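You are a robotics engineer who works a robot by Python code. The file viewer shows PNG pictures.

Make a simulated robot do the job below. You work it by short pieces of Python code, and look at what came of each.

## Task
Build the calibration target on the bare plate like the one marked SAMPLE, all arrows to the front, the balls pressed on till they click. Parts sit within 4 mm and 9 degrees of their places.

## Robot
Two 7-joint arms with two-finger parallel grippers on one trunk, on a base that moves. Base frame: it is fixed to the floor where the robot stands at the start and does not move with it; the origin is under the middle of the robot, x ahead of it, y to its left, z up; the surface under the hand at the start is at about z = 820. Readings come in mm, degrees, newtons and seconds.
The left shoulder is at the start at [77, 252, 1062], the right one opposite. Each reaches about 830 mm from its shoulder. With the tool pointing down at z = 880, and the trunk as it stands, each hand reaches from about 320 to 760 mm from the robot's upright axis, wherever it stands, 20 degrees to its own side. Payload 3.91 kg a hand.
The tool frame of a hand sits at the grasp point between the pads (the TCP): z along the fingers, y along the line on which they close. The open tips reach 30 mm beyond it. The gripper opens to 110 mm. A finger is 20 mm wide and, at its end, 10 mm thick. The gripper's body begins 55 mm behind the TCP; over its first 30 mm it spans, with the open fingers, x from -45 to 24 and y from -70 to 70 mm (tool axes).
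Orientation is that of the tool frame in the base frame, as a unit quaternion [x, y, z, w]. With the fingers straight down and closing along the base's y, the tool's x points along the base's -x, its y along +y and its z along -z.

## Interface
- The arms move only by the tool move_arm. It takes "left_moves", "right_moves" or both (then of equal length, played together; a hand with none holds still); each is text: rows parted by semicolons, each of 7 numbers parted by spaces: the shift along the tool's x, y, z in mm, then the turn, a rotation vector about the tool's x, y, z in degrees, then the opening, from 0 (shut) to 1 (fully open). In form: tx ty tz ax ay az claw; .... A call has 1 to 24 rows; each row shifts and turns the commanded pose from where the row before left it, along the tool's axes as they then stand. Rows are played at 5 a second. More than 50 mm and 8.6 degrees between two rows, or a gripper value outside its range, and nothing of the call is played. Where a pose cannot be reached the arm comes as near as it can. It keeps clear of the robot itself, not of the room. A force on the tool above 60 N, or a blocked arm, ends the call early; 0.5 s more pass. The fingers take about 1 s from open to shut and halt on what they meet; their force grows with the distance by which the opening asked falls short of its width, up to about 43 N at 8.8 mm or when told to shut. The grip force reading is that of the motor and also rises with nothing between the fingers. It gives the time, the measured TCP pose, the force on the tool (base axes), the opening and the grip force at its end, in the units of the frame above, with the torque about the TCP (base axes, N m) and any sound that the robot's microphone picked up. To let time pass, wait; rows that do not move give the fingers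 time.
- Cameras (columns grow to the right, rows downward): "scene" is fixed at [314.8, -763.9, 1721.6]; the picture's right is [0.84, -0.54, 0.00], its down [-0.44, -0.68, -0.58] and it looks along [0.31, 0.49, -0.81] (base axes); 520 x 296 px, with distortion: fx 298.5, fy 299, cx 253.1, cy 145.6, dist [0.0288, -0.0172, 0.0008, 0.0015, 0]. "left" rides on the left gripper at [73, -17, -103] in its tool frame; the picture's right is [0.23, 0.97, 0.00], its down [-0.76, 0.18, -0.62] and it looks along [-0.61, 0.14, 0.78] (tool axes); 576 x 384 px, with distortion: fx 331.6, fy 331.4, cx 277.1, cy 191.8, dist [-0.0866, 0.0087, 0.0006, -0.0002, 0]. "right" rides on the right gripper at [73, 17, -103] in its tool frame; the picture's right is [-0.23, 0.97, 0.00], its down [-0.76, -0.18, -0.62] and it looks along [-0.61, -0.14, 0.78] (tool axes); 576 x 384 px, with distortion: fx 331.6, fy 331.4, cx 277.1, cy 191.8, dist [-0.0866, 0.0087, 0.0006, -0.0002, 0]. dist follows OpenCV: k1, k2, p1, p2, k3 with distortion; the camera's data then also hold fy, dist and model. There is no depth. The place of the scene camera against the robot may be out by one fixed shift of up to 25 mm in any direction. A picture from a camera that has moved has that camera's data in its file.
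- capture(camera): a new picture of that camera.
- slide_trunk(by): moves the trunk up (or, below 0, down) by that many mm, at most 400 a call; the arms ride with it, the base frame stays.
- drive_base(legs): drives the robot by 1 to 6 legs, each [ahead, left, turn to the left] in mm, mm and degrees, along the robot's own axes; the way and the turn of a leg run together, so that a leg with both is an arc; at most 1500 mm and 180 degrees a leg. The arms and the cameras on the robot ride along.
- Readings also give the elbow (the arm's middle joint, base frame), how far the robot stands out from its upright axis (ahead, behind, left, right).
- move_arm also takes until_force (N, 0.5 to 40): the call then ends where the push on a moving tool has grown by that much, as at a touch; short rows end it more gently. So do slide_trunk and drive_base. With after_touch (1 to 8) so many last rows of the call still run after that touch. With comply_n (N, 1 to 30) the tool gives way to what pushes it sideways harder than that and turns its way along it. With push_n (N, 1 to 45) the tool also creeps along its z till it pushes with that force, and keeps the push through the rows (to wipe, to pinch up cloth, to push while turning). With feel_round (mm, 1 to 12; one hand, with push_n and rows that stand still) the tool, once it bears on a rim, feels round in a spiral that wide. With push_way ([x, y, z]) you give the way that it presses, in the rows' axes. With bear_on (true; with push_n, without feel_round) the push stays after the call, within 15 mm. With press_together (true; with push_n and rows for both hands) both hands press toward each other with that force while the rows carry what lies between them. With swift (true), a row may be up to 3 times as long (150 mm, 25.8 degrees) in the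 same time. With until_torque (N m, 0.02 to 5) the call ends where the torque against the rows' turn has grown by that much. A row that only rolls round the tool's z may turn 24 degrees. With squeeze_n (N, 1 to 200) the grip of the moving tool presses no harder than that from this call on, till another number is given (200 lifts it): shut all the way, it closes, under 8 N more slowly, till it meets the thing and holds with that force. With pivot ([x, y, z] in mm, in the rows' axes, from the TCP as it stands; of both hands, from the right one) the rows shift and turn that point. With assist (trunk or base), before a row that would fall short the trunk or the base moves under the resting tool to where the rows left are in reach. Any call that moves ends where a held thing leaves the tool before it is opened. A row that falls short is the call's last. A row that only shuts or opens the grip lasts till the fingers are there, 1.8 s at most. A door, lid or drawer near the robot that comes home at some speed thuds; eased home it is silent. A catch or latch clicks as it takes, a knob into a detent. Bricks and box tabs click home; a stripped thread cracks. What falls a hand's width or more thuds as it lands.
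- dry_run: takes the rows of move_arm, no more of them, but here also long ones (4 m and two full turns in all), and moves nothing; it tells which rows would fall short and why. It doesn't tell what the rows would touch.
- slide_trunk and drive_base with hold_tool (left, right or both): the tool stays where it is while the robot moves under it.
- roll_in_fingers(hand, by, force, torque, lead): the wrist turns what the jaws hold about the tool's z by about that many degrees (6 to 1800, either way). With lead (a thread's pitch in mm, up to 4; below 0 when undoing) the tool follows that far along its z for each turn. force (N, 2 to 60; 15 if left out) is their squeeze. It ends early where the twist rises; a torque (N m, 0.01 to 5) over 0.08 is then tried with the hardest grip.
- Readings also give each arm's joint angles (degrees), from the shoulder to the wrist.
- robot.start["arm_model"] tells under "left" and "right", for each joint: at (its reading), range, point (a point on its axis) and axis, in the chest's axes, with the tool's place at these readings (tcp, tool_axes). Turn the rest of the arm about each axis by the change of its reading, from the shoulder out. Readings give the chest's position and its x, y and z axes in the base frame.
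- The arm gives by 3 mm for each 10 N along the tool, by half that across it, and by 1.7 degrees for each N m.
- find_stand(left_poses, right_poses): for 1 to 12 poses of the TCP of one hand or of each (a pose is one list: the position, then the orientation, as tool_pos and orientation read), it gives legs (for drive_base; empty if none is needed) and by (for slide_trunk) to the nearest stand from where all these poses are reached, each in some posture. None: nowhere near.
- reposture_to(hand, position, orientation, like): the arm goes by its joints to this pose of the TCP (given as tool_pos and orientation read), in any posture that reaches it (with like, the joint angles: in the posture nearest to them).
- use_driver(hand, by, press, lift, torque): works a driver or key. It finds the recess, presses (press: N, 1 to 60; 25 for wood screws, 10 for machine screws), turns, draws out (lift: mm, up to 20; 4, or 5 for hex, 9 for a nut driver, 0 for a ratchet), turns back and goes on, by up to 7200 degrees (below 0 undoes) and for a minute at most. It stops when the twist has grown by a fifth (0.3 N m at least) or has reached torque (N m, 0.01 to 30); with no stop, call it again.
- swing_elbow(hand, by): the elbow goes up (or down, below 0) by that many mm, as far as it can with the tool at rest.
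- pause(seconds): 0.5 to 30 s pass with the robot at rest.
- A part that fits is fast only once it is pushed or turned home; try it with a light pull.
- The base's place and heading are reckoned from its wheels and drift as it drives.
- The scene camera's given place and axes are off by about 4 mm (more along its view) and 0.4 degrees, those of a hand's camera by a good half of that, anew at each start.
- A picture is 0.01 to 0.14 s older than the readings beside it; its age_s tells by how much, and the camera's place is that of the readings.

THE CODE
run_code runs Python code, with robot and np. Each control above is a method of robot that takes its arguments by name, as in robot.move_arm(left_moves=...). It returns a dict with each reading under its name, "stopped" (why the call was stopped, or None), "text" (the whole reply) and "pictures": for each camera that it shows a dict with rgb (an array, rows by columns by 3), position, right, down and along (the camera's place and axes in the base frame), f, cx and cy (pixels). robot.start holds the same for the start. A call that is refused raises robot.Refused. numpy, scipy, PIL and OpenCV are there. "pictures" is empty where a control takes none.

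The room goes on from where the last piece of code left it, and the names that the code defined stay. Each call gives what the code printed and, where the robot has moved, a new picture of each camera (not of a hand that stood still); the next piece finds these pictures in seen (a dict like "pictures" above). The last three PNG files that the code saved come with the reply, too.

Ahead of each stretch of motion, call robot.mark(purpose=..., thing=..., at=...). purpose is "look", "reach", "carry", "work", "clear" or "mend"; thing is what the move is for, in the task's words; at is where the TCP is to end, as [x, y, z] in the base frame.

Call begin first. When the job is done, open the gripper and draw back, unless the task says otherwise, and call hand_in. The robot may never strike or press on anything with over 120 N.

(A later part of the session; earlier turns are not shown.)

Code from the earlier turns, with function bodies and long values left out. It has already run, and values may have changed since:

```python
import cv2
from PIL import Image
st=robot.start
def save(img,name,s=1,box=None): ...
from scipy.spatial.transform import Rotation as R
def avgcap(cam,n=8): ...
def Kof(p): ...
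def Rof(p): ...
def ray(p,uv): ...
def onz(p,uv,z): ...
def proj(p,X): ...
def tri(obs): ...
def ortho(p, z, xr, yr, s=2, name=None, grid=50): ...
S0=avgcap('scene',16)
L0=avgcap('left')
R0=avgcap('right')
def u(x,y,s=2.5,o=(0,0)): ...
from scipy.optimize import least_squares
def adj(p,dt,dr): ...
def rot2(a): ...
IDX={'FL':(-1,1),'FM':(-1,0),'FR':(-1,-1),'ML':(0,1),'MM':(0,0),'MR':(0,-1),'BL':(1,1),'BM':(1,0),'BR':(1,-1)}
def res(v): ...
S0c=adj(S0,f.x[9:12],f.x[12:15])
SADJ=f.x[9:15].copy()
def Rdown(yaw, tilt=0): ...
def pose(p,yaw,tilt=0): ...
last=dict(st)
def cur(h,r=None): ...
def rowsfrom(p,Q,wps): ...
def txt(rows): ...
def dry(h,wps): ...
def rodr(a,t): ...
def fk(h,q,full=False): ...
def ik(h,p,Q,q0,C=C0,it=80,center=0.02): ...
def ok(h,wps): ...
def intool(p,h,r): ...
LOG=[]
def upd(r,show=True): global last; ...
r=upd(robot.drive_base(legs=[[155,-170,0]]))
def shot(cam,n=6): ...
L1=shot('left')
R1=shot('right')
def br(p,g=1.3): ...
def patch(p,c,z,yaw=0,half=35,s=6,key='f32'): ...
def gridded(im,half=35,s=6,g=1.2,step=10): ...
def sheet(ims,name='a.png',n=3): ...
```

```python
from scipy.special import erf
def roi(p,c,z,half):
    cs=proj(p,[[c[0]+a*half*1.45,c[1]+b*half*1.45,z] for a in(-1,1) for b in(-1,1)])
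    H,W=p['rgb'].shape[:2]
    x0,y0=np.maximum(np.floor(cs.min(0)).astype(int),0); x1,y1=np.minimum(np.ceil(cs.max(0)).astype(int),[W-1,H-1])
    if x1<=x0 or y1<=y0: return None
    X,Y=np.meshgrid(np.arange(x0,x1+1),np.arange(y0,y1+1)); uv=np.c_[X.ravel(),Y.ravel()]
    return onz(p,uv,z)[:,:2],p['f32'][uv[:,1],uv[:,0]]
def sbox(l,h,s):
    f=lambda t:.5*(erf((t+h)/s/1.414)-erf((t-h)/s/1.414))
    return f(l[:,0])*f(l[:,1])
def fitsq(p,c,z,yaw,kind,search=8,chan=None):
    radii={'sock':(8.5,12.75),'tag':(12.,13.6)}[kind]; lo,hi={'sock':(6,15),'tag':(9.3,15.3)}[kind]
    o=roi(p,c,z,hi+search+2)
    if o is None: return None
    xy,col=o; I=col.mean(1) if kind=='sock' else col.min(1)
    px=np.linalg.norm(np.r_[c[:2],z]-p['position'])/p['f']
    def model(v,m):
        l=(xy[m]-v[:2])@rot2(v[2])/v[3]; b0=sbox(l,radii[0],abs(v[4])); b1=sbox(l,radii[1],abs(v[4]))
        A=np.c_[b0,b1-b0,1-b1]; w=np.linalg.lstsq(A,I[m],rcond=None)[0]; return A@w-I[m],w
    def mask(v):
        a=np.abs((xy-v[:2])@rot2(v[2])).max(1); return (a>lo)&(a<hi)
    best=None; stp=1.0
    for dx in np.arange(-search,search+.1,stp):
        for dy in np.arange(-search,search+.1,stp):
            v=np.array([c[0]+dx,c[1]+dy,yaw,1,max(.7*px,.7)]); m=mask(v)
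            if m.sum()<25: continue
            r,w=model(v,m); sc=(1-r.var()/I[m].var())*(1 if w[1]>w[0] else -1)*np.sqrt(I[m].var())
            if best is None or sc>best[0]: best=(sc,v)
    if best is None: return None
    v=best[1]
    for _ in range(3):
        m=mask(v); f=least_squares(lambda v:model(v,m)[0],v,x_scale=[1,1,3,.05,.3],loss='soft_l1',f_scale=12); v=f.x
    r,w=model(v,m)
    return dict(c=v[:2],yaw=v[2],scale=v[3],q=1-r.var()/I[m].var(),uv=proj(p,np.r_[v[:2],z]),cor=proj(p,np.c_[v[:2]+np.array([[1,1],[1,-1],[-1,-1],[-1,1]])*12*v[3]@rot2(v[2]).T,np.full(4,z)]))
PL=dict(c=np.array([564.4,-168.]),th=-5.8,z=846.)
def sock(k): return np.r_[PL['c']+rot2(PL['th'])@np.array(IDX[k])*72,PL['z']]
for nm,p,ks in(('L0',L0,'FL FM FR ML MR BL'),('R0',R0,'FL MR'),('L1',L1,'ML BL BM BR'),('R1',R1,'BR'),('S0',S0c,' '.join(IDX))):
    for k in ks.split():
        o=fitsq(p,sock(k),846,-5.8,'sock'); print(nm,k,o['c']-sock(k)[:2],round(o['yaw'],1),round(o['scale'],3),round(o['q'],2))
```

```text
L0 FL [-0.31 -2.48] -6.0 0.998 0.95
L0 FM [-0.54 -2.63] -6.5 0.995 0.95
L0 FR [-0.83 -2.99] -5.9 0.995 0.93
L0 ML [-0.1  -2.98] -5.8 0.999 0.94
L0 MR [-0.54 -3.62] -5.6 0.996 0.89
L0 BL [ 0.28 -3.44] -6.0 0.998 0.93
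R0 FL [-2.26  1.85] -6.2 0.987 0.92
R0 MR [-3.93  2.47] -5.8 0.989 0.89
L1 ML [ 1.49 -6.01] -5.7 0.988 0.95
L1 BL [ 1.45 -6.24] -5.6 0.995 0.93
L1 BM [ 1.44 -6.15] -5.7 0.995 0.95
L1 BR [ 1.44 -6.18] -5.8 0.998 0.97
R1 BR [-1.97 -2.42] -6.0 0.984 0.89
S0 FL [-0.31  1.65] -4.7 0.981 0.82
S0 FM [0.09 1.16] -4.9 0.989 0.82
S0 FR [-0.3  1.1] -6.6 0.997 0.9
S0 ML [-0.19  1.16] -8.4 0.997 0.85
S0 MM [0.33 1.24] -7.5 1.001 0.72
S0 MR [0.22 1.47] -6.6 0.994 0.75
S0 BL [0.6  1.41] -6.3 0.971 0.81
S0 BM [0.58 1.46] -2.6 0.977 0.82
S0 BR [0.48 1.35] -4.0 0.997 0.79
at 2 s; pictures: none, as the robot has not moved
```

```python
def fitball(p,X,rad=12.5,show=False,skip=None):
    # circle fit on the ball's outline; returns centre pixel, apparent radius (mm at X's distance)
    X=np.array(X,float); d=X-p['position']; D=np.linalg.norm(d); d/=D
    e1=np.cross(d,[0,0,1.]); e1/=np.linalg.norm(e1); e2=np.cross(e1,d)
    c=np.zeros(2); rr=rad; img=p['f32']
    for it,w in enumerate((5,3,2)):
        pts=[];ws=[]
        for a in np.radians(np.arange(0,360,6)):
            t=np.arange(rr-w,rr+w,.1); q=c+np.outer(t,[np.cos(a),np.sin(a)])
            uv=proj(p,X+np.outer(q[:,0],e1)+np.outer(q[:,1],e2)).astype(np.float32)
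            v=cv2.remap(img,uv[:,0][None],uv[:,1][None],cv2.INTER_CUBIC)[0]
            v=np.c_[v.mean(1),3*(v[:,0]-v[:,2])]
            g=np.linalg.norm(v[6:]-v[:-6],axis=1); g=np.convolve(g,np.ones(5)/5,'same'); i=g.argmax()
            pts.append(q[i+3]); ws.append(min(g[i],12))
        pts=np.array(pts); ws=np.array(ws)/12
        f=least_squares(lambda v:np.r_[ws*(np.linalg.norm(pts-v[:2],axis=1)-v[2]),(v[2]-rad)*.3],np.r_[c,rr],loss='cauchy',f_scale=.3); c=f.x[:2]; rr=f.x[2]
    return dict(uv=proj(p,X+c[0]*e1+c[1]*e2),r=rr,q=np.median(np.abs(f.fun)))
VIEWS={}; OBS=[]   # OBS: (view, kind, name, uv, sigma)
def addview(n,p,stand): p['stand']=stand; p['name']=n; VIEWS[n]=p
addview('S0',S0,0);addview('L0',L0,0);addview('R0',R0,0);addview('L1',L1,1);addview('R1',R1,1)
TILE={'orange':[560,-548,-65.],'green':[533,48,-63.],'pink':[822,-250,117.],'white':[838,-58,-92.],'blue':[555,165,89.],'teal':[610,-425,120.],'purple':[465,-590,-12.],'red':[523,255,120.],'yellow':[880,58,80.]}
ZT=836.
def tagc(t): return np.array(t[:2])-4*np.array([np.cos(np.radians(t[2])),np.sin(np.radians(t[2]))])
for nm,p,ks in(('L0',L0,'FL FM FR ML MR BL'),('R0',R0,'FL MR'),('L1',L1,'ML BL BM BR'),('R1',R1,'BR'),('S0',S0c,' '.join(IDX))):
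    for k in ks.split():
        o=fitsq(p,sock(k),846,-5.8,'sock'); OBS.append((nm,'sock',k,o['uv'],.15))
for nm,p,ks in(('L0',L0,'green red'),('R0',R0,'orange'),('L1',L1,'green pink blue'),('R1',R1,'orange'),('S0',S0c,'orange teal purple pink green red')):
    for k in ks.split():
        o=fitsq(p,tagc(TILE[k]),ZT,TILE[k][2],'tag',10); print(nm,k,o['c'],round(o['yaw'],1),round(o['scale'],3),round(o['q'],2))
        if o['q']>.5: OBS.append((nm,'tag',k,o['cor'],.3 if nm!='S0' else .6))
print(tri([(L1,u(1497-926,998-614,2.6)),(R1,u(1457,684,4,(190,0))),(S0c,u(1146,318,12,(172,105)))]))
```

```text
L0 green [533.8   47.87] -63.3 0.994 0.97
L0 red [529.62 254.7 ] 122.8 0.988 0.93
R0 orange [ 557.93 -540.91] -65.3 0.994 0.94
L1 green [535.38  44.26] -63.3 0.983 0.97
code17:36: RuntimeWarning: Degrees of freedom <= 0 for slice
  return dict(c=v[:2],yaw=v[2],scale=v[3],q=1-r.var()/I[m].var(),uv=proj(p,np.r_[v[:2],z]),cor=proj(p,np.c_[v[:2]+np.array([[1,1],[1,-1],[-1,-1],[-1,1]])*12*v[3]@rot2(v[2]).T,np.full(4,z)]))
numpy/_core/_methods.py:180: RuntimeWarning: invalid value encountered in divide
  arrmean = um.true_divide(arrmean, div, out=arrmean,
numpy/_core/_methods.py:214: RuntimeWarning: invalid value encountered in scalar divide
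  ret = ret.dtype.type(ret / rcount)
numpy/_core/_methods.py:214: RuntimeWarning: invalid value encountered in divide
  ret = ret.dtype.type(ret / rcount)
L1 pink [ 688.01 -243.7 ] 30.8 8.689 nan
L1 blue [559.97 166.35] 88.6 0.982 0.96
R1 orange [ 559.97 -544.63] -65.3 0.983 0.98
S0 orange [ 562.78 -544.65] -65.4 1.016 0.82
S0 teal [ 612.6  -422.19] 117.5 1.019 0.66
S0 purple [ 464.66 -587.01] -13.9 1.003 0.78
S0 pink [ 797.14 -264.67] 111.4 7.692 0.48
S0 green [526.99  57.04] -58.8 1.049 0.18
S0 red [525.4  255.48] 63.9 0.169 0.79
(array([ 736.95, -214.67,  848.13]), [array([ 1.4, -1.9]), array([1.7, 2.4]), array([0.3, 0.6])])
at 2 s; pictures: none, as the robot has not moved
```

```python
import warnings; warnings.filterwarnings('ignore')
def fitsq(p,c,z,yaw,kind,search=8,white=False):
    radii={'sock':(8.5,12.75),'tag':(12.,13.6)}[kind]; lo,hi={'sock':(6,15),'tag':(9.3,15.3)}[kind]
    o=roi(p,c,z,hi+search+2)
    if o is None: return None
    xy,col=o; I=col.mean(1) if kind=='sock' else (col.min(1)+col.mean(1))/2
    px=np.linalg.norm(np.r_[c[:2],z]-p['position'])/p['f']
    def model(v,m):
        l=(xy[m]-v[:2])@rot2(v[2])/v[3]; b0=sbox(l,radii[0],v[4]); b1=sbox(l,radii[1],v[4])
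        A=np.c_[b0,1-b0,1-b0] if white else np.c_[b0,b1-b0,1-b1]
        w=np.linalg.lstsq(A,I[m],rcond=None)[0]; return A@w-I[m],w
    def mask(v):
        a=np.abs((xy-v[:2])@rot2(v[2])).max(1); return (a>lo)&(a<hi)
    best=None
    for dx in np.arange(-search,search+.1,1.):
        for dy in np.arange(-search,search+.1,1.):
            v=np.array([c[0]+dx,c[1]+dy,yaw,1,max(.7*px,.7)]); m=mask(v)
            if m.sum()<25: continue
            r,w=model(v,m); sc=(1-r.var()/I[m].var())*(1 if w[1]>w[0] or white else -1)*np.sqrt(I[m].var())
            if best is None or sc>best[0]: best=(sc,v)
    if best is None: return None
    v=best[1]; dl=np.array([3,3,12,.1,0]); lb=v-dl; ub=v+dl; lb[4]=.1; ub[4]=6
    for _ in range(3):
        m=mask(v); f=least_squares(lambda v:model(v,m)[0],v,x_scale=[1,1,3,.05,.3],loss='soft_l1',f_scale=12,bounds=(lb,ub)); v=f.x
    r,w=model(v,m)
    return dict(c=v[:2],yaw=v[2],scale=v[3],q=1-r.var()/I[m].var(),uv=proj(p,np.r_[v[:2],z]),cor=proj(p,np.c_[v[:2]+np.array([[1,1],[1,-1],[-1,-1],[-1,1]])*12*v[3]@rot2(v[2]).T,np.full(4,z)]))
OBS=[o for o in OBS if o[1]=='sock']
TILE['pink']=[840,-254,117.];TILE['white']=[847,-58,-92.]
for nm,p,ks in(('L0',L0,'green red'),('R0',R0,'orange'),('L1',L1,'green pink blue white'),('R1',R1,'orange'),('S0',S0c,'orange teal purple pink white')):
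    for k in ks.split():
        o=fitsq(p,tagc(TILE[k]),ZT,TILE[k][2],'tag',7,k=='white'); print(nm,k,o['c'],round(o['yaw'],1),round(o['scale'],3),round(o['q'],2))
        if o['q']>.6: OBS.append((nm,'tag',k,o['cor'],.3 if nm!='S0' else .6))
BALL={'M':[737,-215,848.],'R':[846,-637,848.],'L':[903,143,848.]}
for nm,p,k in(('L1',L1,'M'),('R1',R1,'M'),('S0',S0c,'M'),('S0',S0c,'R')):
    o=fitball(p,BALL[k]); print(nm,k,o); OBS.append((nm,'ball',k,o['uv'],.3))
# nominal mounts from the readings
def nominal(h):
    ps=[];Ms=[]
    for p in VIEWS.values():
        if p.get('cam')==h:
            t,Q=p['tcp']; ps.append(Q.inv().apply(p['position']-t)); Ms.append(Q.inv()*R.from_matrix(Rof(p).T))
    return np.mean(ps,0),R.concatenate(Ms).mean(),np.array(ps),[np.degrees((m*R.concatenate(Ms).mean().inv()).as_rotvec()) for m in Ms]
print(nominal('left'));print(nominal('right'))
```

```text
L0 green [533.79  47.87] -63.2 0.993 0.97
L0 red [529.62 254.68] 122.9 0.986 0.94
R0 orange [ 557.93 -540.9 ] -65.2 0.991 0.96
L1 green [535.37  44.26] -63.3 0.983 0.97
L1 pink [ 842.64 -257.34] 117.6 0.985 0.97
L1 blue [559.96 166.33] 88.6 0.981 0.96
L1 white [848.62 -54.23] -92.5 0.964 0.97
R1 orange [ 559.97 -544.62] -65.3 0.981 0.98
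S0 orange [ 562.78 -544.69] -65.3 1.011 0.89
S0 teal [ 612.54 -422.21] 117.6 1.017 0.73
S0 purple [ 464.66 -587.  ] -13.8 1.0 0.8
S0 pink [ 840.8  -248.23] 116.6 1.004 0.83
S0 white [847.71 -45.3 ] -89.8 1.0 0.89
L1 M {'uv': array([219.33, 146.92]), 'r': np.float64(11.928132301795499), 'q': np.float64(0.19190021843338778)}
R1 M {'uv': array([553.23, 172.53]), 'r': np.float64(13.431354014716138), 'q': np.float64(0.5682374755034925)}
S0 M {'uv': array([267.1 , 131.07]), 'r': np.float64(10.847694689141878), 'q': np.float64(0.3880082146358577)}
S0 R {'uv': array([371.73, 205.07]), 'r': np.float64(10.680445576208903), 'q': np.float64(0.3511605986077999)}
(array([  72.03,  -17.02, -103.35]), Rotation.from_matrix(array([[ 0.23, -0.76, -0.61],
                            [ 0.97,  0.18,  0.14],
                            [-0.  , -0.62,  0.78]])), array([[  71.7 ,  -17.5 , -103.3 ],
       [  72.37,  -16.54, -103.4 ]]), [array([-0.05,  0.02,  0.05]), array([ 0.05, -0.02, -0.05])])
(array([  72.93,   17.02, -103.03]), Rotation.from_matrix(array([[-0.23, -0.76, -0.61],
                            [ 0.97, -0.18, -0.14],
                            [-0.  , -0.62,  0.78]])), array([[  71.97,   17.54, -104.1 ],
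       [  73.9 ,   16.5 , -101.95]]), [array([-0.  ,  0.05,  0.  ]), array([ 0.  , -0.05, -0.  ])])
at 2 s; pictures: none, as the robot has not moved
```

```python
NOM={}
def setnom():
    for h,s in(('left',-1),('right',1)):
        m=nominal(h); n=len(m[2]); NOM[h]=((m[0]*n+np.array([73,17*s,-103.])*6)/(n+6),m[1])
setnom()
def toolpose(p):
    # blend of the TCP reading and the TCP implied by the camera reading
    t,Q=p['tcp']; mp,mR=NOM[p['cam']]; Qc=R.from_matrix(Rof(p).T)*mR.inv()
    Qm=R.concatenate([Q,Qc]).mean(weights=[1,1.5]); tc=p['position']-Qm.apply(mp)
    return (t+tc)/2,Qm
PAR={'mleft':np.zeros(6),'mright':np.zeros(6),'scene':SADJ.copy(),'st0':np.zeros(3),'plate':np.array([564.4,-170,-5.8,846,72.]),'g':np.array([836,24,848.])}
PRI={'mleft':(np.zeros(6),[2,2,2,.22,.22,.22]),'mright':(np.zeros(6),[2,2,2,.22,.22,.22]),'scene':(np.zeros(6),[14,14,14,.4,.4,.4]),'st0':(np.zeros(3),[6,6,.5]),
     'plate':(np.array([564.4,-170,-5.8,846,72.]),[50,50,5,10,.3]),'g':(np.array([836,24,848.]),[10,.3,10])}
REF=1
def camof(p,par=None):
    par=par or PAR; q=dict(p)
    if p.get('cam','scene')=='scene': return adj(p,par['scene'][:3],par['scene'][3:])
    t,Q=p['tp'] if 'tp' in p else toolpose(p); d=par.get('v'+p.get('name','?'),np.zeros(6))
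    t=t+d[:3]; M=R.from_rotvec(np.radians(d[3:])).as_matrix()@Q.as_matrix()
    if p.get('stand',REF)!=REF:
        s=par['st%d'%p['stand']]; Z=np.eye(3); Z[:2,:2]=rot2(s[2]); o=np.array([560,-170,0.]); t=Z@(t-o)+o+np.r_[s[:2],0]; M=Z@M
    q['T']=(t,M)
    mp,mR=NOM[p['cam']]; m=par['m'+p['cam']]
    q['position']=t+M@(mp+m[:3]); A=M@R.from_rotvec(np.radians(m[3:])).as_matrix()@mR.as_matrix()
    q['right'],q['down'],q['along']=A.T
    return q
SQ=np.array([[1,1],[1,-1],[-1,-1],[-1,1]])
def pts3(kind,k,par,cam=None):
    pl=par['plate']
    if kind=='sock': return np.r_[pl[:2]+rot2(pl[2])@np.array(IDX[k])*pl[4],pl[3]]
    if kind=='pin': return np.r_[pl[:2]+rot2(pl[2])@np.array(IDX[k])*par['pin'][0],par['pin'][1]]
    if kind=='tag':
        t=par['t'+k]; return np.c_[tagc(t)+SQ*par['g'][1]/2@rot2(t[2]).T,np.full(4,par['g'][0])]
    if kind=='ball': return np.r_[par['b'+k],par['g'][2]]
    if kind=='pt': return par['p'+k]
    if kind=='tool': return cam['T'][0]+cam['T'][1]@k(par)
def BA(verbose=True):
    setnom()
    used={o[0] for o in OBS}
    for n,p in VIEWS.items():
        if p.get('cam','scene')!='scene':
            p['tp']=toolpose(p)
            if n in used: PAR.setdefault('v'+n,np.zeros(6)); PRI['v'+n]=(np.zeros(6),[.55,.55,.55,.07,.07,.07])
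    for v,kind,k,uv,s in OBS:
        if kind=='tag' and 't'+k not in PAR: PAR['t'+k]=np.array(TILE[k],float)
        if kind=='ball' and 'b'+k not in PAR: PAR['b'+k]=np.array(BALL[k][:2],float)
    keys=list(PAR); sl={}; i=0
    for k in keys: sl[k]=slice(i,i+len(PAR[k])); i+=len(PAR[k])
    N=i; byv={}
    for o in OBS: byv.setdefault(o[0],[]).append(o)
    def rv(n,par):
        c=camof(VIEWS[n],par); return np.concatenate([((proj(c,pts3(kind,k,par,c))-uv)/s).ravel() for _,kind,k,uv,s in byv[n]])
    def deps(n):
        p=VIEWS[n]; d={'plate','g'}
        d|={'scene'} if p.get('cam','scene')=='scene' else {'m'+p['cam'],'v'+n}|({'st%d'%p['stand']} if p['stand']!=REF else set())
        for _,kind,k,_,_ in byv[n]:
            if kind in('tag','ball','pt'): d.add(kind[0]+k)
            if kind=='pin': d.add('pin')
            if kind=='tool': d|={kk for kk in PAR if kk.startswith('f')}
        return d
    for it in range(4):
        Hm=np.eye(N)*1e-4; b=np.zeros(N); rms={}
        for k,(mu,sg) in PRI.items():
            if k in sl: w=1/np.array(sg,float)**2; Hm[sl[k],sl[k]]+=np.diag(w); b[sl[k]]+=w*(mu-PAR[k])
        for n in byv:
            r0=rv(n,PAR); J=np.zeros((len(r0),N)); rms[n]=round(float(np.sqrt(np.mean(r0**2))),1)
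            for k in deps(n):
                for j in range(len(PAR[k])):
                    pp=dict(PAR); pp[k]=PAR[k].copy(); pp[k][j]+=1e-3; J[:,sl[k].start+j]=(rv(n,pp)-r0)/1e-3
            w=1/(1+(r0/2.5)**2) if it else 1/np.sqrt(1+(r0/10)**2); Hm+=J.T@(J*w[:,None]); b-=J.T@(w*r0)
        dx=np.linalg.solve(Hm,b)
        for k in keys: PAR[k]=PAR[k]+dx[sl[k]]
    sd=np.sqrt(np.diag(np.linalg.inv(Hm)))
    pl=PAR['plate']; PL.update(c=pl[:2],th=pl[2],z=pl[3])
    for k in TILE:
        if 't'+k in PAR: TILE[k]=list(PAR['t'+k])
    if verbose:
        for k in keys:
            if verbose==2 or k[0] not in 'vt': print(k,PAR[k],'+-',sd[sl[k]])
        print(rms)
BA(2)
```

```text
mleft [ 0.3   1.8   0.95 -0.31  0.12  0.05] +- [1.58 1.61 1.48 0.11 0.11 0.15]
mright [-0.22 -1.72 -1.27  0.05  0.03 -0.09] +- [1.58 1.6  1.5  0.12 0.18 0.15]
scene [ 4.05 -4.12 -0.94 -0.18  0.13 -0.35] +- [3.89 3.92 4.29 0.23 0.2  0.17]
st0 [ 2.38 -3.25  0.03] +- [0.93 0.97 0.09]
plate [ 564.29 -170.08   -6.09  845.01   71.93] +- [1.71 1.69 0.16 1.91 0.25]
g [835.93  23.68 841.49] +- [1.93 0.12 2.15]
vL0 [ 0.19 -0.01 -0.01  0.01  0.01  0.02] +- [0.5  0.51 0.46 0.06 0.06 0.06]
vR0 [-0.17 -0.02  0.21  0.02 -0.    0.  ] +- [0.5  0.51 0.48 0.06 0.07 0.06]
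vL1 [-0.21  0.15 -0.06  0.02 -0.   -0.02] +- [0.5  0.5  0.46 0.07 0.07 0.06]
vR1 [ 0.18 -0.11 -0.11 -0.02  0.01  0.01] +- [0.5  0.51 0.49 0.06 0.07 0.06]
tgreen [536.    44.74 -63.35] +- [1.92 2.13 0.45]
tred [528.23 258.69 122.83] +- [2.29 2.79 0.76]
torange [ 562.81 -550.13  -65.17] +- [1.72 1.73 0.49]
tpink [ 837.18 -249.96  117.38] +- [2.28 1.88 0.83]
tblue [559.24 175.15  88.45] +- [2.13 2.56 0.66]
twhite [846.25 -55.18 -92.62] +- [2.41 2.16 0.92]
tteal [ 608.8  -421.76  117.3 ] +- [2.06 1.95 3.52]
tpurple [ 466.7  -589.61  -14.03] +- [2.01 2.05 2.85]
bM [ 741.28 -212.99] +- [2.02 1.79]
bR [ 848.46 -635.56] +- [2.86 2.38]
{'L0': 0.2, 'R0': 0.3, 'L1': 0.4, 'R1': 0.6, 'S0': 0.4}
at 2 s; pictures: none, as the robot has not moved
```

```python
Q0=R.from_quat([0,1,0,0])
def Qof(e): return R.from_euler('ZYX',[e[0],-e[1],e[2]],degrees=True)*Q0
def eof(Q,near=0):
    y,t,r=(Q*Q0.inv()).as_euler('ZYX',degrees=True); y+=360*np.round((near-y)/360); return np.array([y,-t,r])
# commanded state per hand: x y z yaw tilt roll gap(mm)
CMD={h:np.r_[cur(h)[0],eof(cur(h)[1]),110.] for h in('left','right')}
for h,p in(('left',L1),('right',R1)):
    c=camof(p); CMD[h][:3]=c['T'][0]; CMD[h][3:6]=eof(R.from_matrix(c['T'][1]))
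print(CMD)
def W(base,**k):
    v=np.array(base,float).copy()
    if 'p' in k: v[:len(k['p'])]=k['p']
    for n,i in dict(x=0,y=1,z=2,yaw=3,tilt=4,roll=5,g=6).items():
        if n in k: v[i]=k[n]
    if 'dz' in k: v[2]+=k['dz']
    return v
def plan(start,wps,v=40,rad=35,w=7.8,ease=True):
    pts=[np.array(start,float)]+[np.array(x,float) for x in wps]
    def cost(a,b): return max(np.linalg.norm(a[:3]-b[:3])/v,np.linalg.norm(a[3:6]-b[3:6])/w,1e-9)
    rads=rad if np.ndim(rad) else [rad]*len(pts)
    D=[pts[0]]
    def line(a,b):
        for t in np.linspace(0,1,60)[1:]: D.append(a+(b-a)*t)
    for i in range(1,len(pts)-1):
        a,b,c=pts[i-1:i+2]; r=rads[i-1]; l1=np.linalg.norm(b[:3]-a[:3]); l2=np.linalg.norm(c[:3]-b[:3])
        f1=min(.5 if i>1 else .9,r/max(l1,1e-6)); f2=min(.5 if i<len(pts)-2 else .9,r/max(l2,1e-6))
        s=b+(a-b)*f1; e=b+(c-b)*f2; line(D[-1],s)
        for t in np.linspace(0,1,40)[1:]: D.append((1-t)**2*s+2*t*(1-t)*b+t*t*e)
    line(D[-1],pts[-1]); D=np.array(D)
    cs=np.r_[0,np.cumsum([cost(a,b) for a,b in zip(D[:-1],D[1:])])]; T=cs[-1]
    for n in range(1,200):
        ws=np.ones(n)
        if ease and n>=2: ws[0]=ws[-1]=.5
        if ease and n>=4: ws[0]=ws[-1]=.35; ws[1]=ws[-2]=.75
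        if ws.sum()>=T: break
    ss=np.cumsum(ws)/ws.sum()*T
    return [np.array([np.interp(s,cs,D[:,j]) for j in range(7)]) for s in ss]
def rows_of(start,sts):
    return rowsfrom(start[:3],Qof(start[3:6]),[(s[:3],Qof(s[3:6]),float(np.clip(s[6]/110,0,1))) for s in sts])
def dryp(h,wps,**k):
    sts=plan(CMD[h],wps,**k)
    while len(sts)>24: sts=sts[::-1][::2][::-1]
    r=robot.dry_run(**{h+'_moves':txt(rows_of(CMD[h],sts))}); kk=[v for a,v in r.items() if 'short' in a]
    return len(sts),(kk[0] if kk else r['text'])
def report(h,r):
    t,Q=cur(h,r); print(' t=%.1f'%r['clock'],h,t,eof(Q,CMD[h][3]),'cmd',CMD[h],'F',r[h+'_contact_force'],'M',r[h+'_moment'],'gap',r[h+'_finger_gap'],r[h+'_finger_force'],'stop:',r['stopped'])
    known=('clock','left_','right_','trunk travel','robot x','stands out','chest ','stopped','text','pictures')
    for k,v in r.items():
        if not k.startswith(known) or 'mean' in k or 'short' in k: print('   ',k,v)
HIST=[]
def play(h,sts,hold=0,**kw):
    sts=list(sts)+[sts[-1]]*hold
    for i in range(0,len(sts),24):
        part=sts[i:i+24]
        r=upd(robot.move_arm(**{h+'_moves':txt(rows_of(CMD[h],part))},**kw))
        CMD[h]=part[-1].copy()
        if r['stopped'] or kw.get('push_n') or kw.get('comply_n'):
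            t,Q=cur(h,r); CMD[h][:3]=t; CMD[h][3:6]=eof(Q,CMD[h][3])
        HIST.append((h,CMD[h].copy(),r[h+'_tool_pos'],r[h+'_orientation'],r[h+'_joint angles'],r['pictures'][h]['position'] if h in r['pictures'] else None,r['stopped']))
        report(h,r)
        if r['stopped']: break
    return r
def go(h,wps,v=40,rad=35,hold=0,w=7.8,ease=True,**kw): return play(h,plan(CMD[h],wps,v,rad,w,ease),hold,**kw)
a=W(CMD['left'],p=(741,-213,1030),yaw=5,tilt=0,roll=0,g=45)
print(dryp('left',[a]))
print(dryp('left',[a,W(a,z=863)]))
b=W(a,p=(467,-48,930))
print(dryp('left',[a,W(a,z=863),W(a,z=930),b,W(b,z=883)]))
print(dryp('left',[a,W(a,z=863),W(a,z=930),W(b,yaw=-6),W(b,z=883,yaw=-6),W(b,z=950,yaw=-6)]))
```

```text
{'left': array([ 588.39, -177.33, 1101.2 ,   -0.11,    0.01,   -0.01,  110.  ]), 'right': array([ 497.85, -534.57, 1078.88,    0.01,   -0.09,   -0.03,  110.  ])}
(7, 'every row is in reach')
(11, 'every row is in reach')
(20, 'every row is in reach')
(21, 'every row is in reach')
at 2 s; pictures: scene
```

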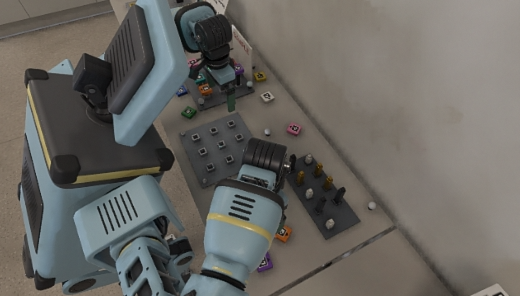

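```python
robot.mark(purpose='reach',thing='ball',at=[741,-213,863])
r=go('left',[a])
print(r['text'])
L2=shot('left'); addview('L2',L2,1)
save(br(L2,1.1)[::-1,::-1],'a.png',2.6)
```

```text
t=4.3 left [ 739.5 -212.4 1030.8] [ 4.93  0.22 -0.24] cmd [ 741. -213. 1030.    5.    0.    0.   45.] F [-0.1, -0.1, -0.2] M [0.01, 0.02, -0.05] gap 45.5 0.1 stop: None
    left joints allow a turn about the tool's z of [50.0, -300.0]
clock: 4.3
left_tool_pos: [739.5, -212.4, 1030.8]
left_orientation: [-0.043, 0.999, -0.002, 0.002]
left_contact_force: [-0.1, -0.1, -0.2]
left_moment: [0.01, 0.02, -0.05]
left_finger_gap: 45.5
left_finger_force: 0.1
left_joint angles: [138.9, -5.0, -88.0, 49.6, -77.6, 100.8, -118.8]
left_elbow: [549.6, 19.5, 1156.8]
right_tool_pos: [497.9, -534.1, 1079.7]
right_orientation: [0.0, 1.0, 0.0, 0.0]
right_contact_force: [-0.9, 0.1, 0.2]
right_moment: [-0.03, 0.03, 0.0]
right_finger_gap: 109.9
right_finger_force: 0.0
right_joint angles: [37.0, 118.9, 21.2, 123.9, 128.2, -93.2, 39.4]
right_elbow: [247.6, -711.2, 1233.0]
left joints allow a turn about the tool's z of: [50.0, -300.0]
trunk travel left (down, up): [-325.0, 189.0]
robot x, y, heading: [156.3, -170.3, 0.0]
stands out: [635.0, 312.0, 312.0, 619.0]
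chest position: [215.2, -171.8, 1072.2]
chest axes: [[0.8452, -0.0016, -0.5344], [0.0019, 1.0, 0.0], [0.5344, -0.001, 0.8452]]
at 4 s; pictures: scene, left, a.png
```

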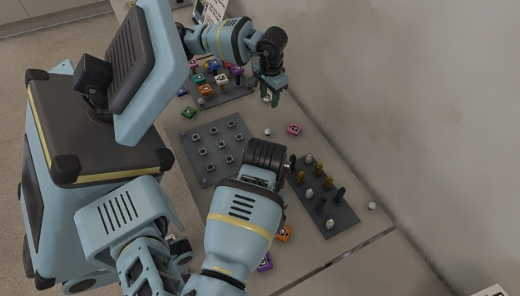

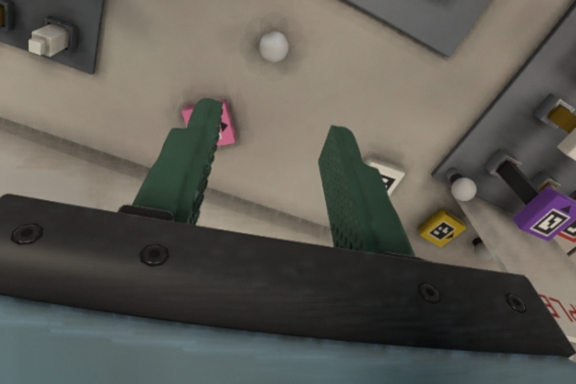

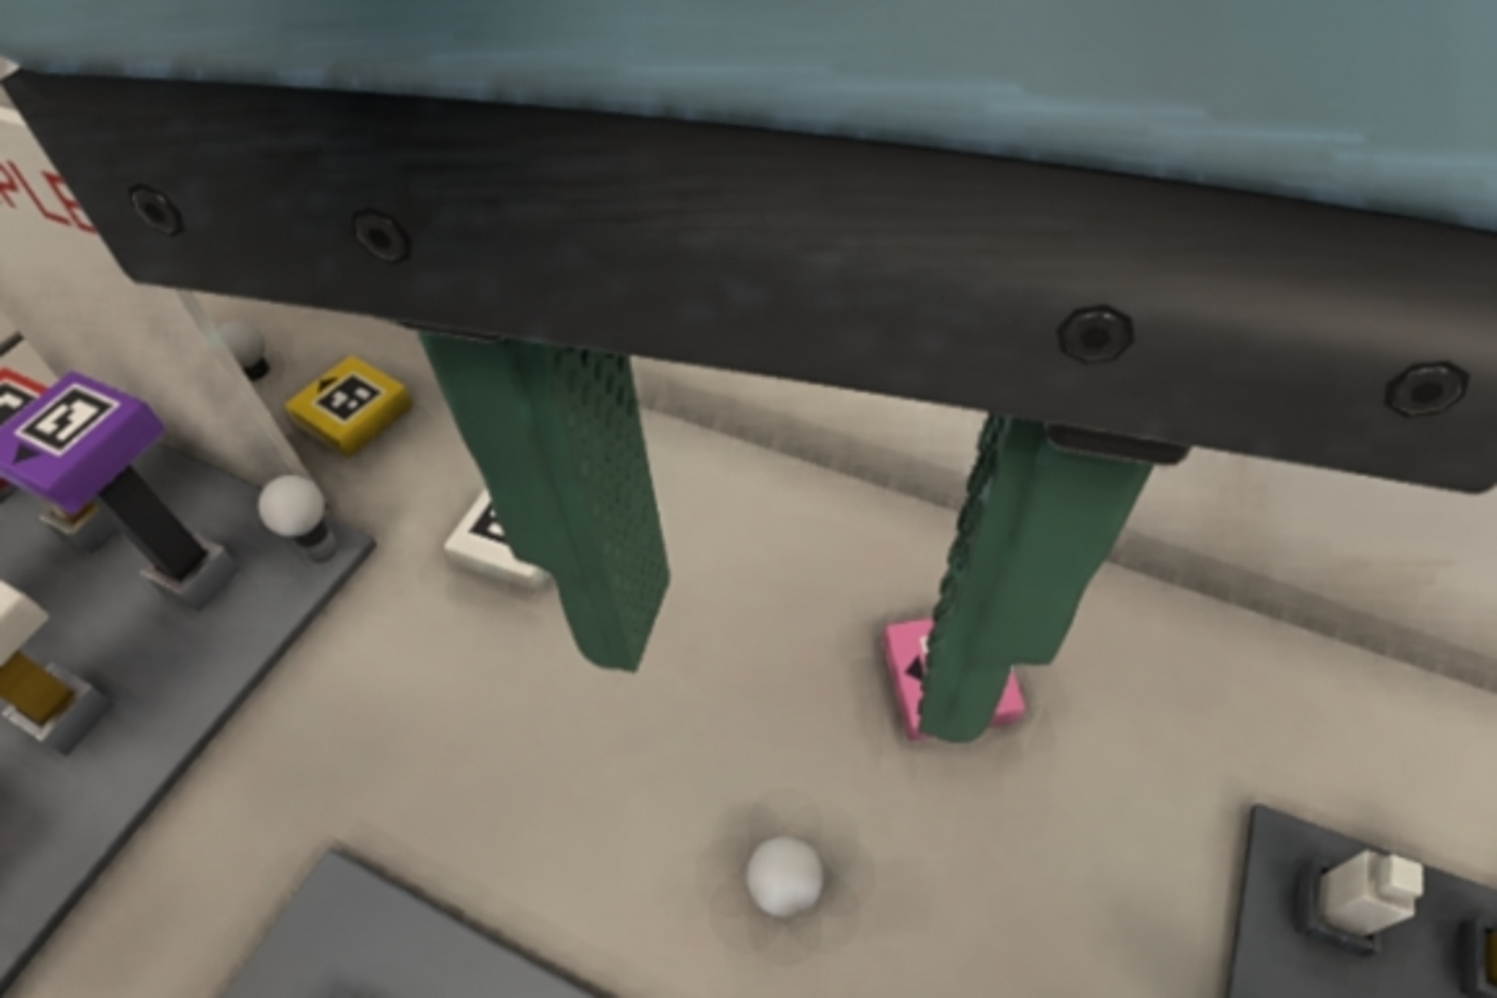

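```python
save(br(L2,1.3),'a.png',8,(400,150,576,360))
save(br(L2,1.3),'b.png',5,(0,80,340,260))
c2=camof(L2); Sc=camof(S0)
ortho(c2,821,(700,1020),(-480,220),2.1,'c.png')
o=fitball(c2,np.r_[PAR['bM'],842]); print(o); OBS.append(('L2','ball','M',o['uv'],.3))
o=fitsq(c2,tagc(TILE['yellow']),836,80,'tag',12); print(o['c'],o['yaw'],o['q'])
```

```text
{'uv': array([273.56,  46.36]), 'r': np.float64(12.130990851795666), 'q': np.float64(0.09948154816617105)}
[889.18  62.9 ] 74.42538245399837 0.9383145395237219
at 4 s; pictures: a.png, b.png, c.png
```

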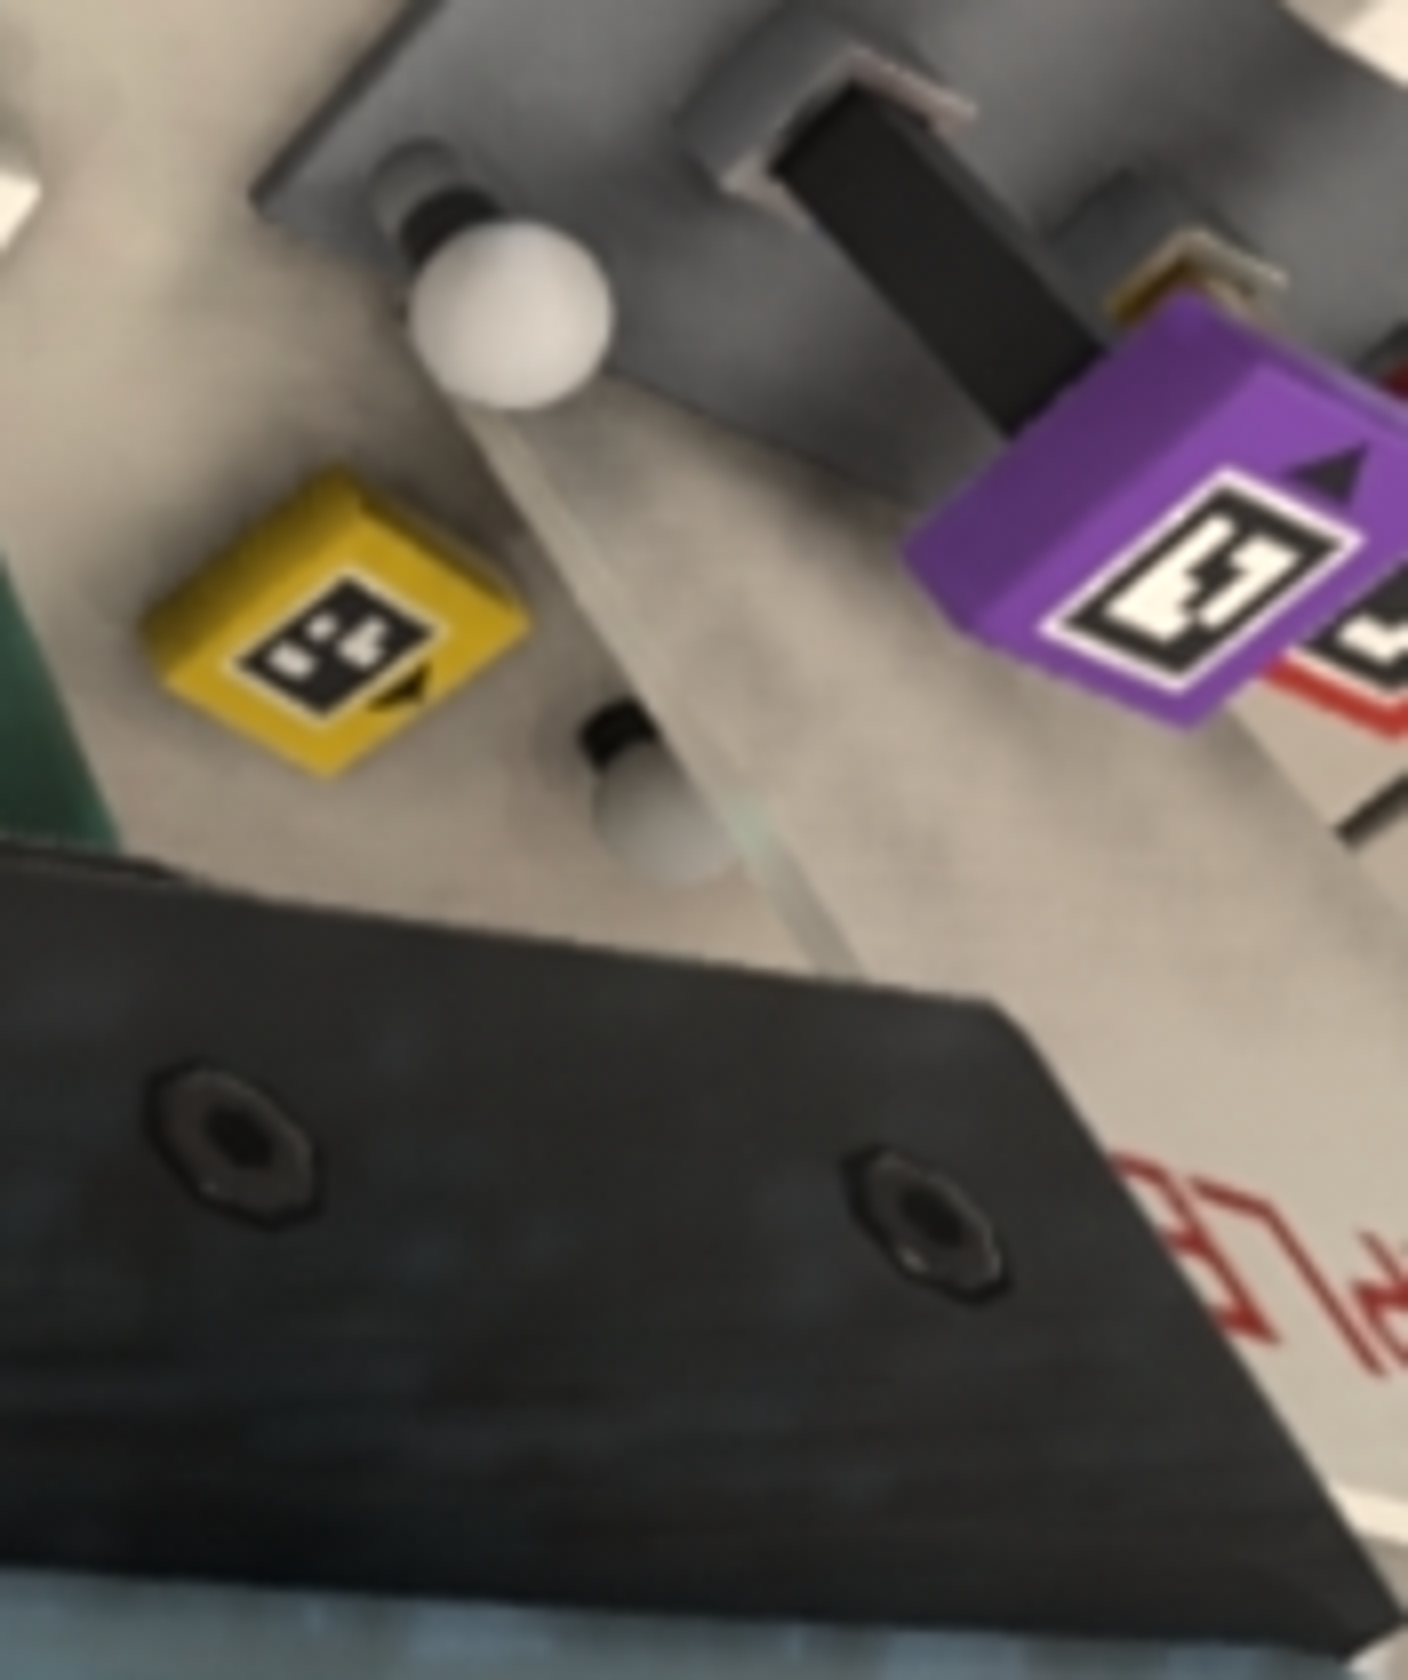

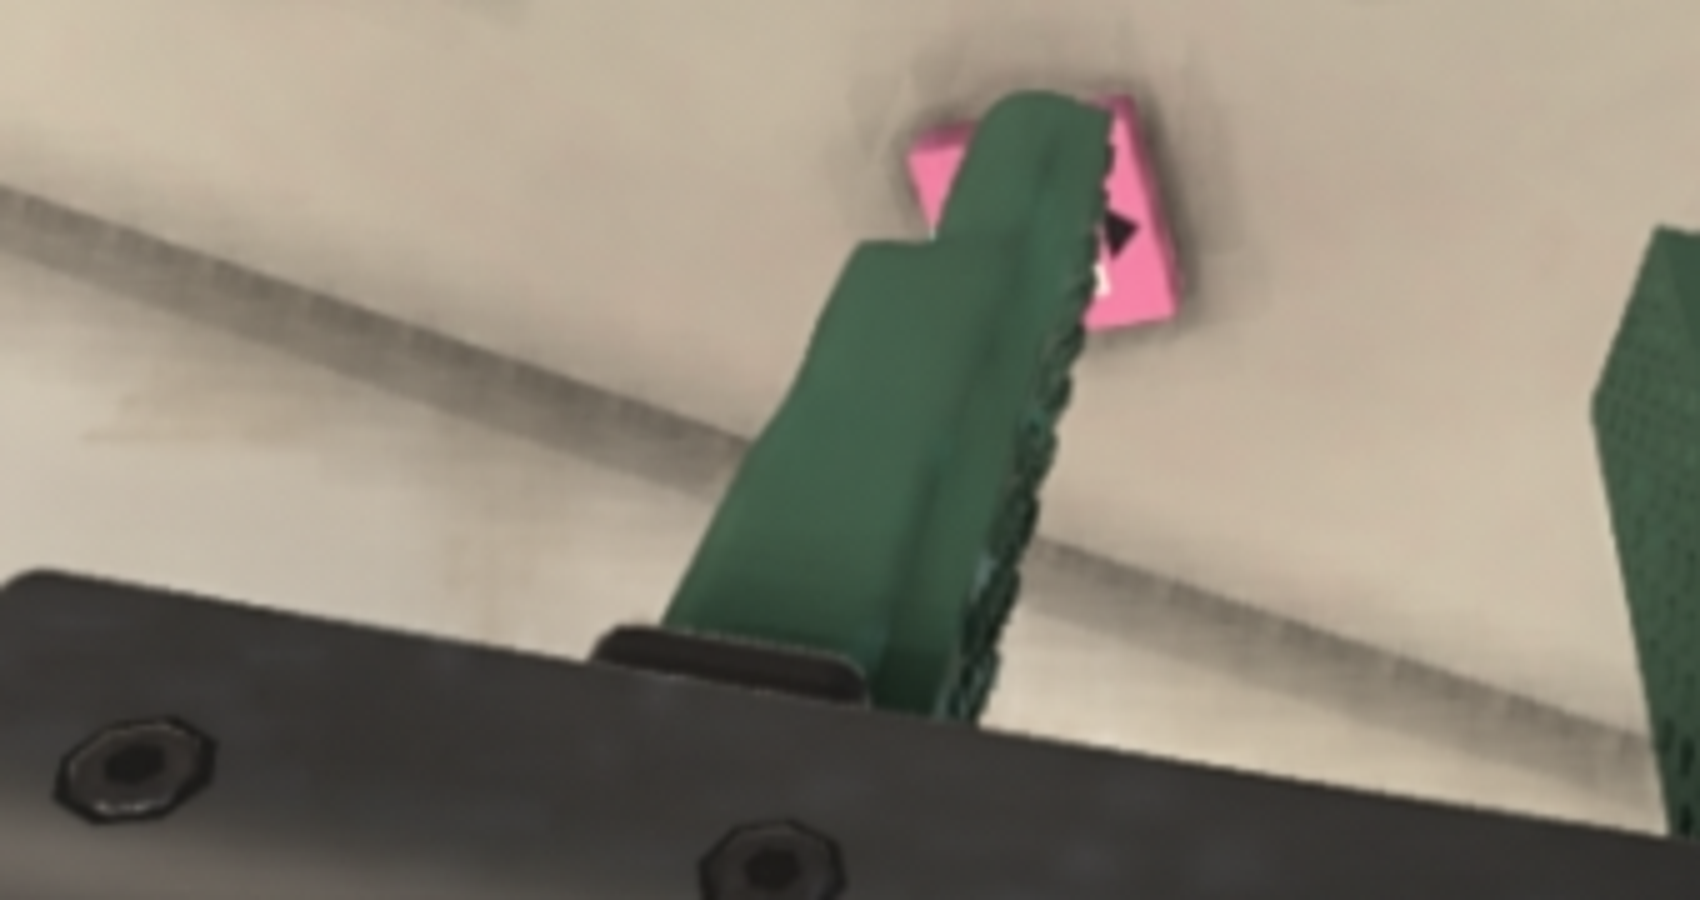

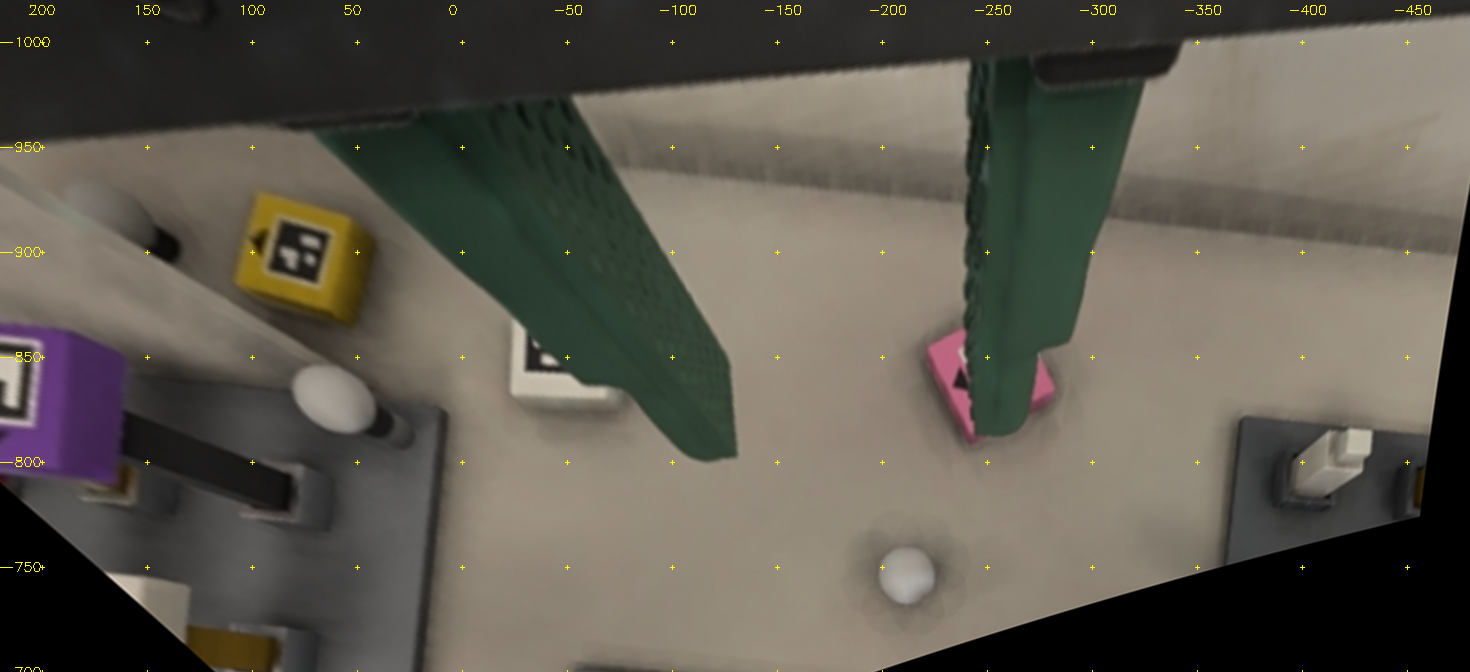

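```python
th=-6.0; eu=np.array([np.cos(np.radians(th)),np.sin(np.radians(th))]); ev=np.array([-eu[1],eu[0]])
def T2W(a,b): return PL['c']+a*eu+b*ev
def W2T(p): d=np.array(p[:2])-PL['c']; return np.array([d@eu,d@ev])
def prof(c,b0,b1,aa,z=821):
    pts=np.array([[*T2W(a,b),z] for b in np.linspace(b0,b1,40) for a in aa]); uv=proj(c,pts).astype(np.float32)
    return cv2.remap(c['f32'].mean(2),uv[:,0][None],uv[:,1][None],cv2.INTER_CUBIC).reshape(40,-1).mean(0)
aa=np.arange(345,410,2.)
print(aa)
print(prof(c2,-240,-130,aa).round(0)); print(prof(c2,-10,90,aa).round(0)); print(prof(Sc,-240,-130,aa).round(0)); print(prof(Sc,-420,-300,aa).round(0))
# sign edges: vertical planes through both cameras
def vline(c,uv):
    d=ray(c,uv)[0]; return c['position'][:2],d[:2]/np.linalg.norm(d[:2])
def xline(l1,l2):
    t=np.linalg.solve(np.c_[l1[1],-l2[1]],l2[0]-l1[0]); return l1[0]+t[0]*l1[1]
for nm,c,uv in(('R front L2',c2,u(862,975,8,(400,150))),('R back L2',c2,u(815,968,8,(400,150))),('R back L2 low',c2,u(545,550,8,(400,150))),('L L2',c2,u(1300,785,8,(400,150))),('R S',Sc,u(640,800,20,(220,15))),('R S',Sc,u(643,1250,20,(220,15))),('L S',Sc,u(248,400,20,(220,15)))):
    o_,d_=vline(c,uv); a0=W2T(o_); dd=np.array([d_@eu,d_@ev]); print(nm,[(a,round(a0[1]+(a-a0[0])/dd[0]*dd[1],1)) for a in(235,240,245,250,255)])
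print('sample BR corner',W2T(onz(c2,u(258,212,8,(400,150)),827)),'sign foot',W2T(onz(c2,u(800,463,8,(400,150)),827)))
print('sign top',[(z,W2T(onz(c2,u(1400,1545,8,(400,150)),z))) for z in(990,1000,1010,1020)])
print('ball L',W2T(onz(c2,u(675,812,8,(400,150)),842)),'collar',W2T(onz(c2,u(622,738,8,(400,150)),824)),'yellow',W2T([890.3,66.8]))
```

```text
[345. 347. 349. 351. 353. 355. 357. 359. 361. 363. 365. 367. 369. 371. 373. 375. 377. 379. 381. 383. 385. 387. 389. 391. 393. 395. 397. 399. 401. 403. 405.
 407. 409.]
[133. 132. 130. 128. 126. 124. 122. 120. 119. 112.  88.  82.  82.  84.  87.  90.  91.  92.  94.  97. 104. 111. 114. 116. 118. 120. 122. 124. 125. 126. 127.
 128. 129.]
[141. 140. 138. 136. 134. 132. 131. 129. 127. 118.  97.  88.  90.  91.  95.  98. 101. 103. 105. 107. 110. 115. 122. 128. 131. 134. 136. 138. 140. 141. 142.
 143. 142.]
[104. 103. 102. 101. 100.  99.  99.  98.  95.  87.  79.  75.  75.  76.  76.  76.  77.  80.  84.  87.  90.  93.  97.  99. 101. 103. 105. 106. 108. 110. 111.
 112. 113.]
[101.  99.  98.  97.  95.  94.  94.  93.  90.  83.  76.  75.  75.  76.  75.  75.  75.  77.  80.  84.  88.  93.  96.  99. 100. 102. 104. 106. 108. 109. 111.
 112. 113.]
R front L2 [(235, np.float64(224.2)), (240, np.float64(235.3)), (245, np.float64(246.4)), (250, np.float64(257.4)), (255, np.float64(268.5))]
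R back L2 [(235, np.float64(215.2)), (240, np.float64(226.0)), (245, np.float64(236.7)), (250, np.float64(247.4)), (255, np.float64(258.1))]
R back L2 low [(235, np.float64(213.1)), (240, np.float64(223.7)), (245, np.float64(234.4)), (250, np.float64(245.0)), (255, np.float64(255.6))]
L L2 [(235, np.float64(396.5)), (240, np.float64(414.5)), (245, np.float64(432.5)), (250, np.float64(450.4)), (255, np.float64(468.4))]
R S [(235, np.float64(218.4)), (240, np.float64(228.5)), (245, np.float64(238.5)), (250, np.float64(248.6)), (255, np.float64(258.7))]
R S [(235, np.float64(218.0)), (240, np.float64(228.1)), (245, np.float64(238.1)), (250, np.float64(248.2)), (255, np.float64(258.2))]
L S [(235, np.float64(400.8)), (240, np.float64(413.1)), (245, np.float64(425.4)), (250, np.float64(437.6)), (255, np.float64(449.9))]
sample BR corner [238.73 201.9 ] sign foot [240.43 318.67]
sign top [(990, array([270.69, 351.4 ])), (1000, array([259.46, 323.17])), (1010, array([248.24, 294.93])), (1020, array([237.01, 266.69]))]
ball L [301.84 344.32] collar [302.87 343.84] yellow [299.47 269.66]
at 4 s; pictures: none, as the robot has not moved
```

```python
S2=shot('scene',8); c=camof(S2)
def chest(r=None):
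    r=r or last; return (np.array(r['chest position'],float),np.array(r['chest axes']).T)
C1=chest()
def armview(S,h,box,s,name):
    c=camof(S); C=chest(); p,T,pts,ax=fk(h,last[h+'_joint angles'],True); pts=C[0]+pts@C[1].T; ax=ax@C[1].T
    print('fk tcp',C[0]+C[1]@p,'pts',pts)
    im=np.array(Image.fromarray(br(S,1.5)).crop(box).resize(((box[2]-box[0])*s,(box[3]-box[1])*s),Image.BICUBIC))
    def dot(X,col): 
        uv=(proj(c,X)-box[:2]+.5)*s; cv2.circle(im,(int(uv[0]),int(uv[1])),2,col,-1)
    w=pts[5]; d=ax[4]*np.sign(ax[4]@(pts[3]-w)); v=w-c['position']; n=np.cross(d,v); n/=np.linalg.norm(n)
    for t in range(-60,300,20):
        for k in range(-80,81,10): dot(w+d*t+n*k,(255,0,0) if k%50 else (255,255,0))
    dot(w,(0,255,0))
    Image.fromarray(im).save(name)
armview(S2,'left',(180,0,310,115),11,'a.png')
save(br(S2,1.5),'b.png',11,(180,0,310,115))
```

```text
fk tcp [ 739.21 -213.11 1031.43] pts [[ 232.45   10.17 1061.51]
 [ 232.58   80.17 1061.51]
 [ 327.83   71.29 1089.93]
 [ 547.36   20.67 1156.45]
 [ 624.71  -42.14 1181.61]
 [ 738.75 -212.54 1221.5 ]
 [ 738.9  -212.67 1166.48]]
at 4 s; pictures: a.png, b.png
```

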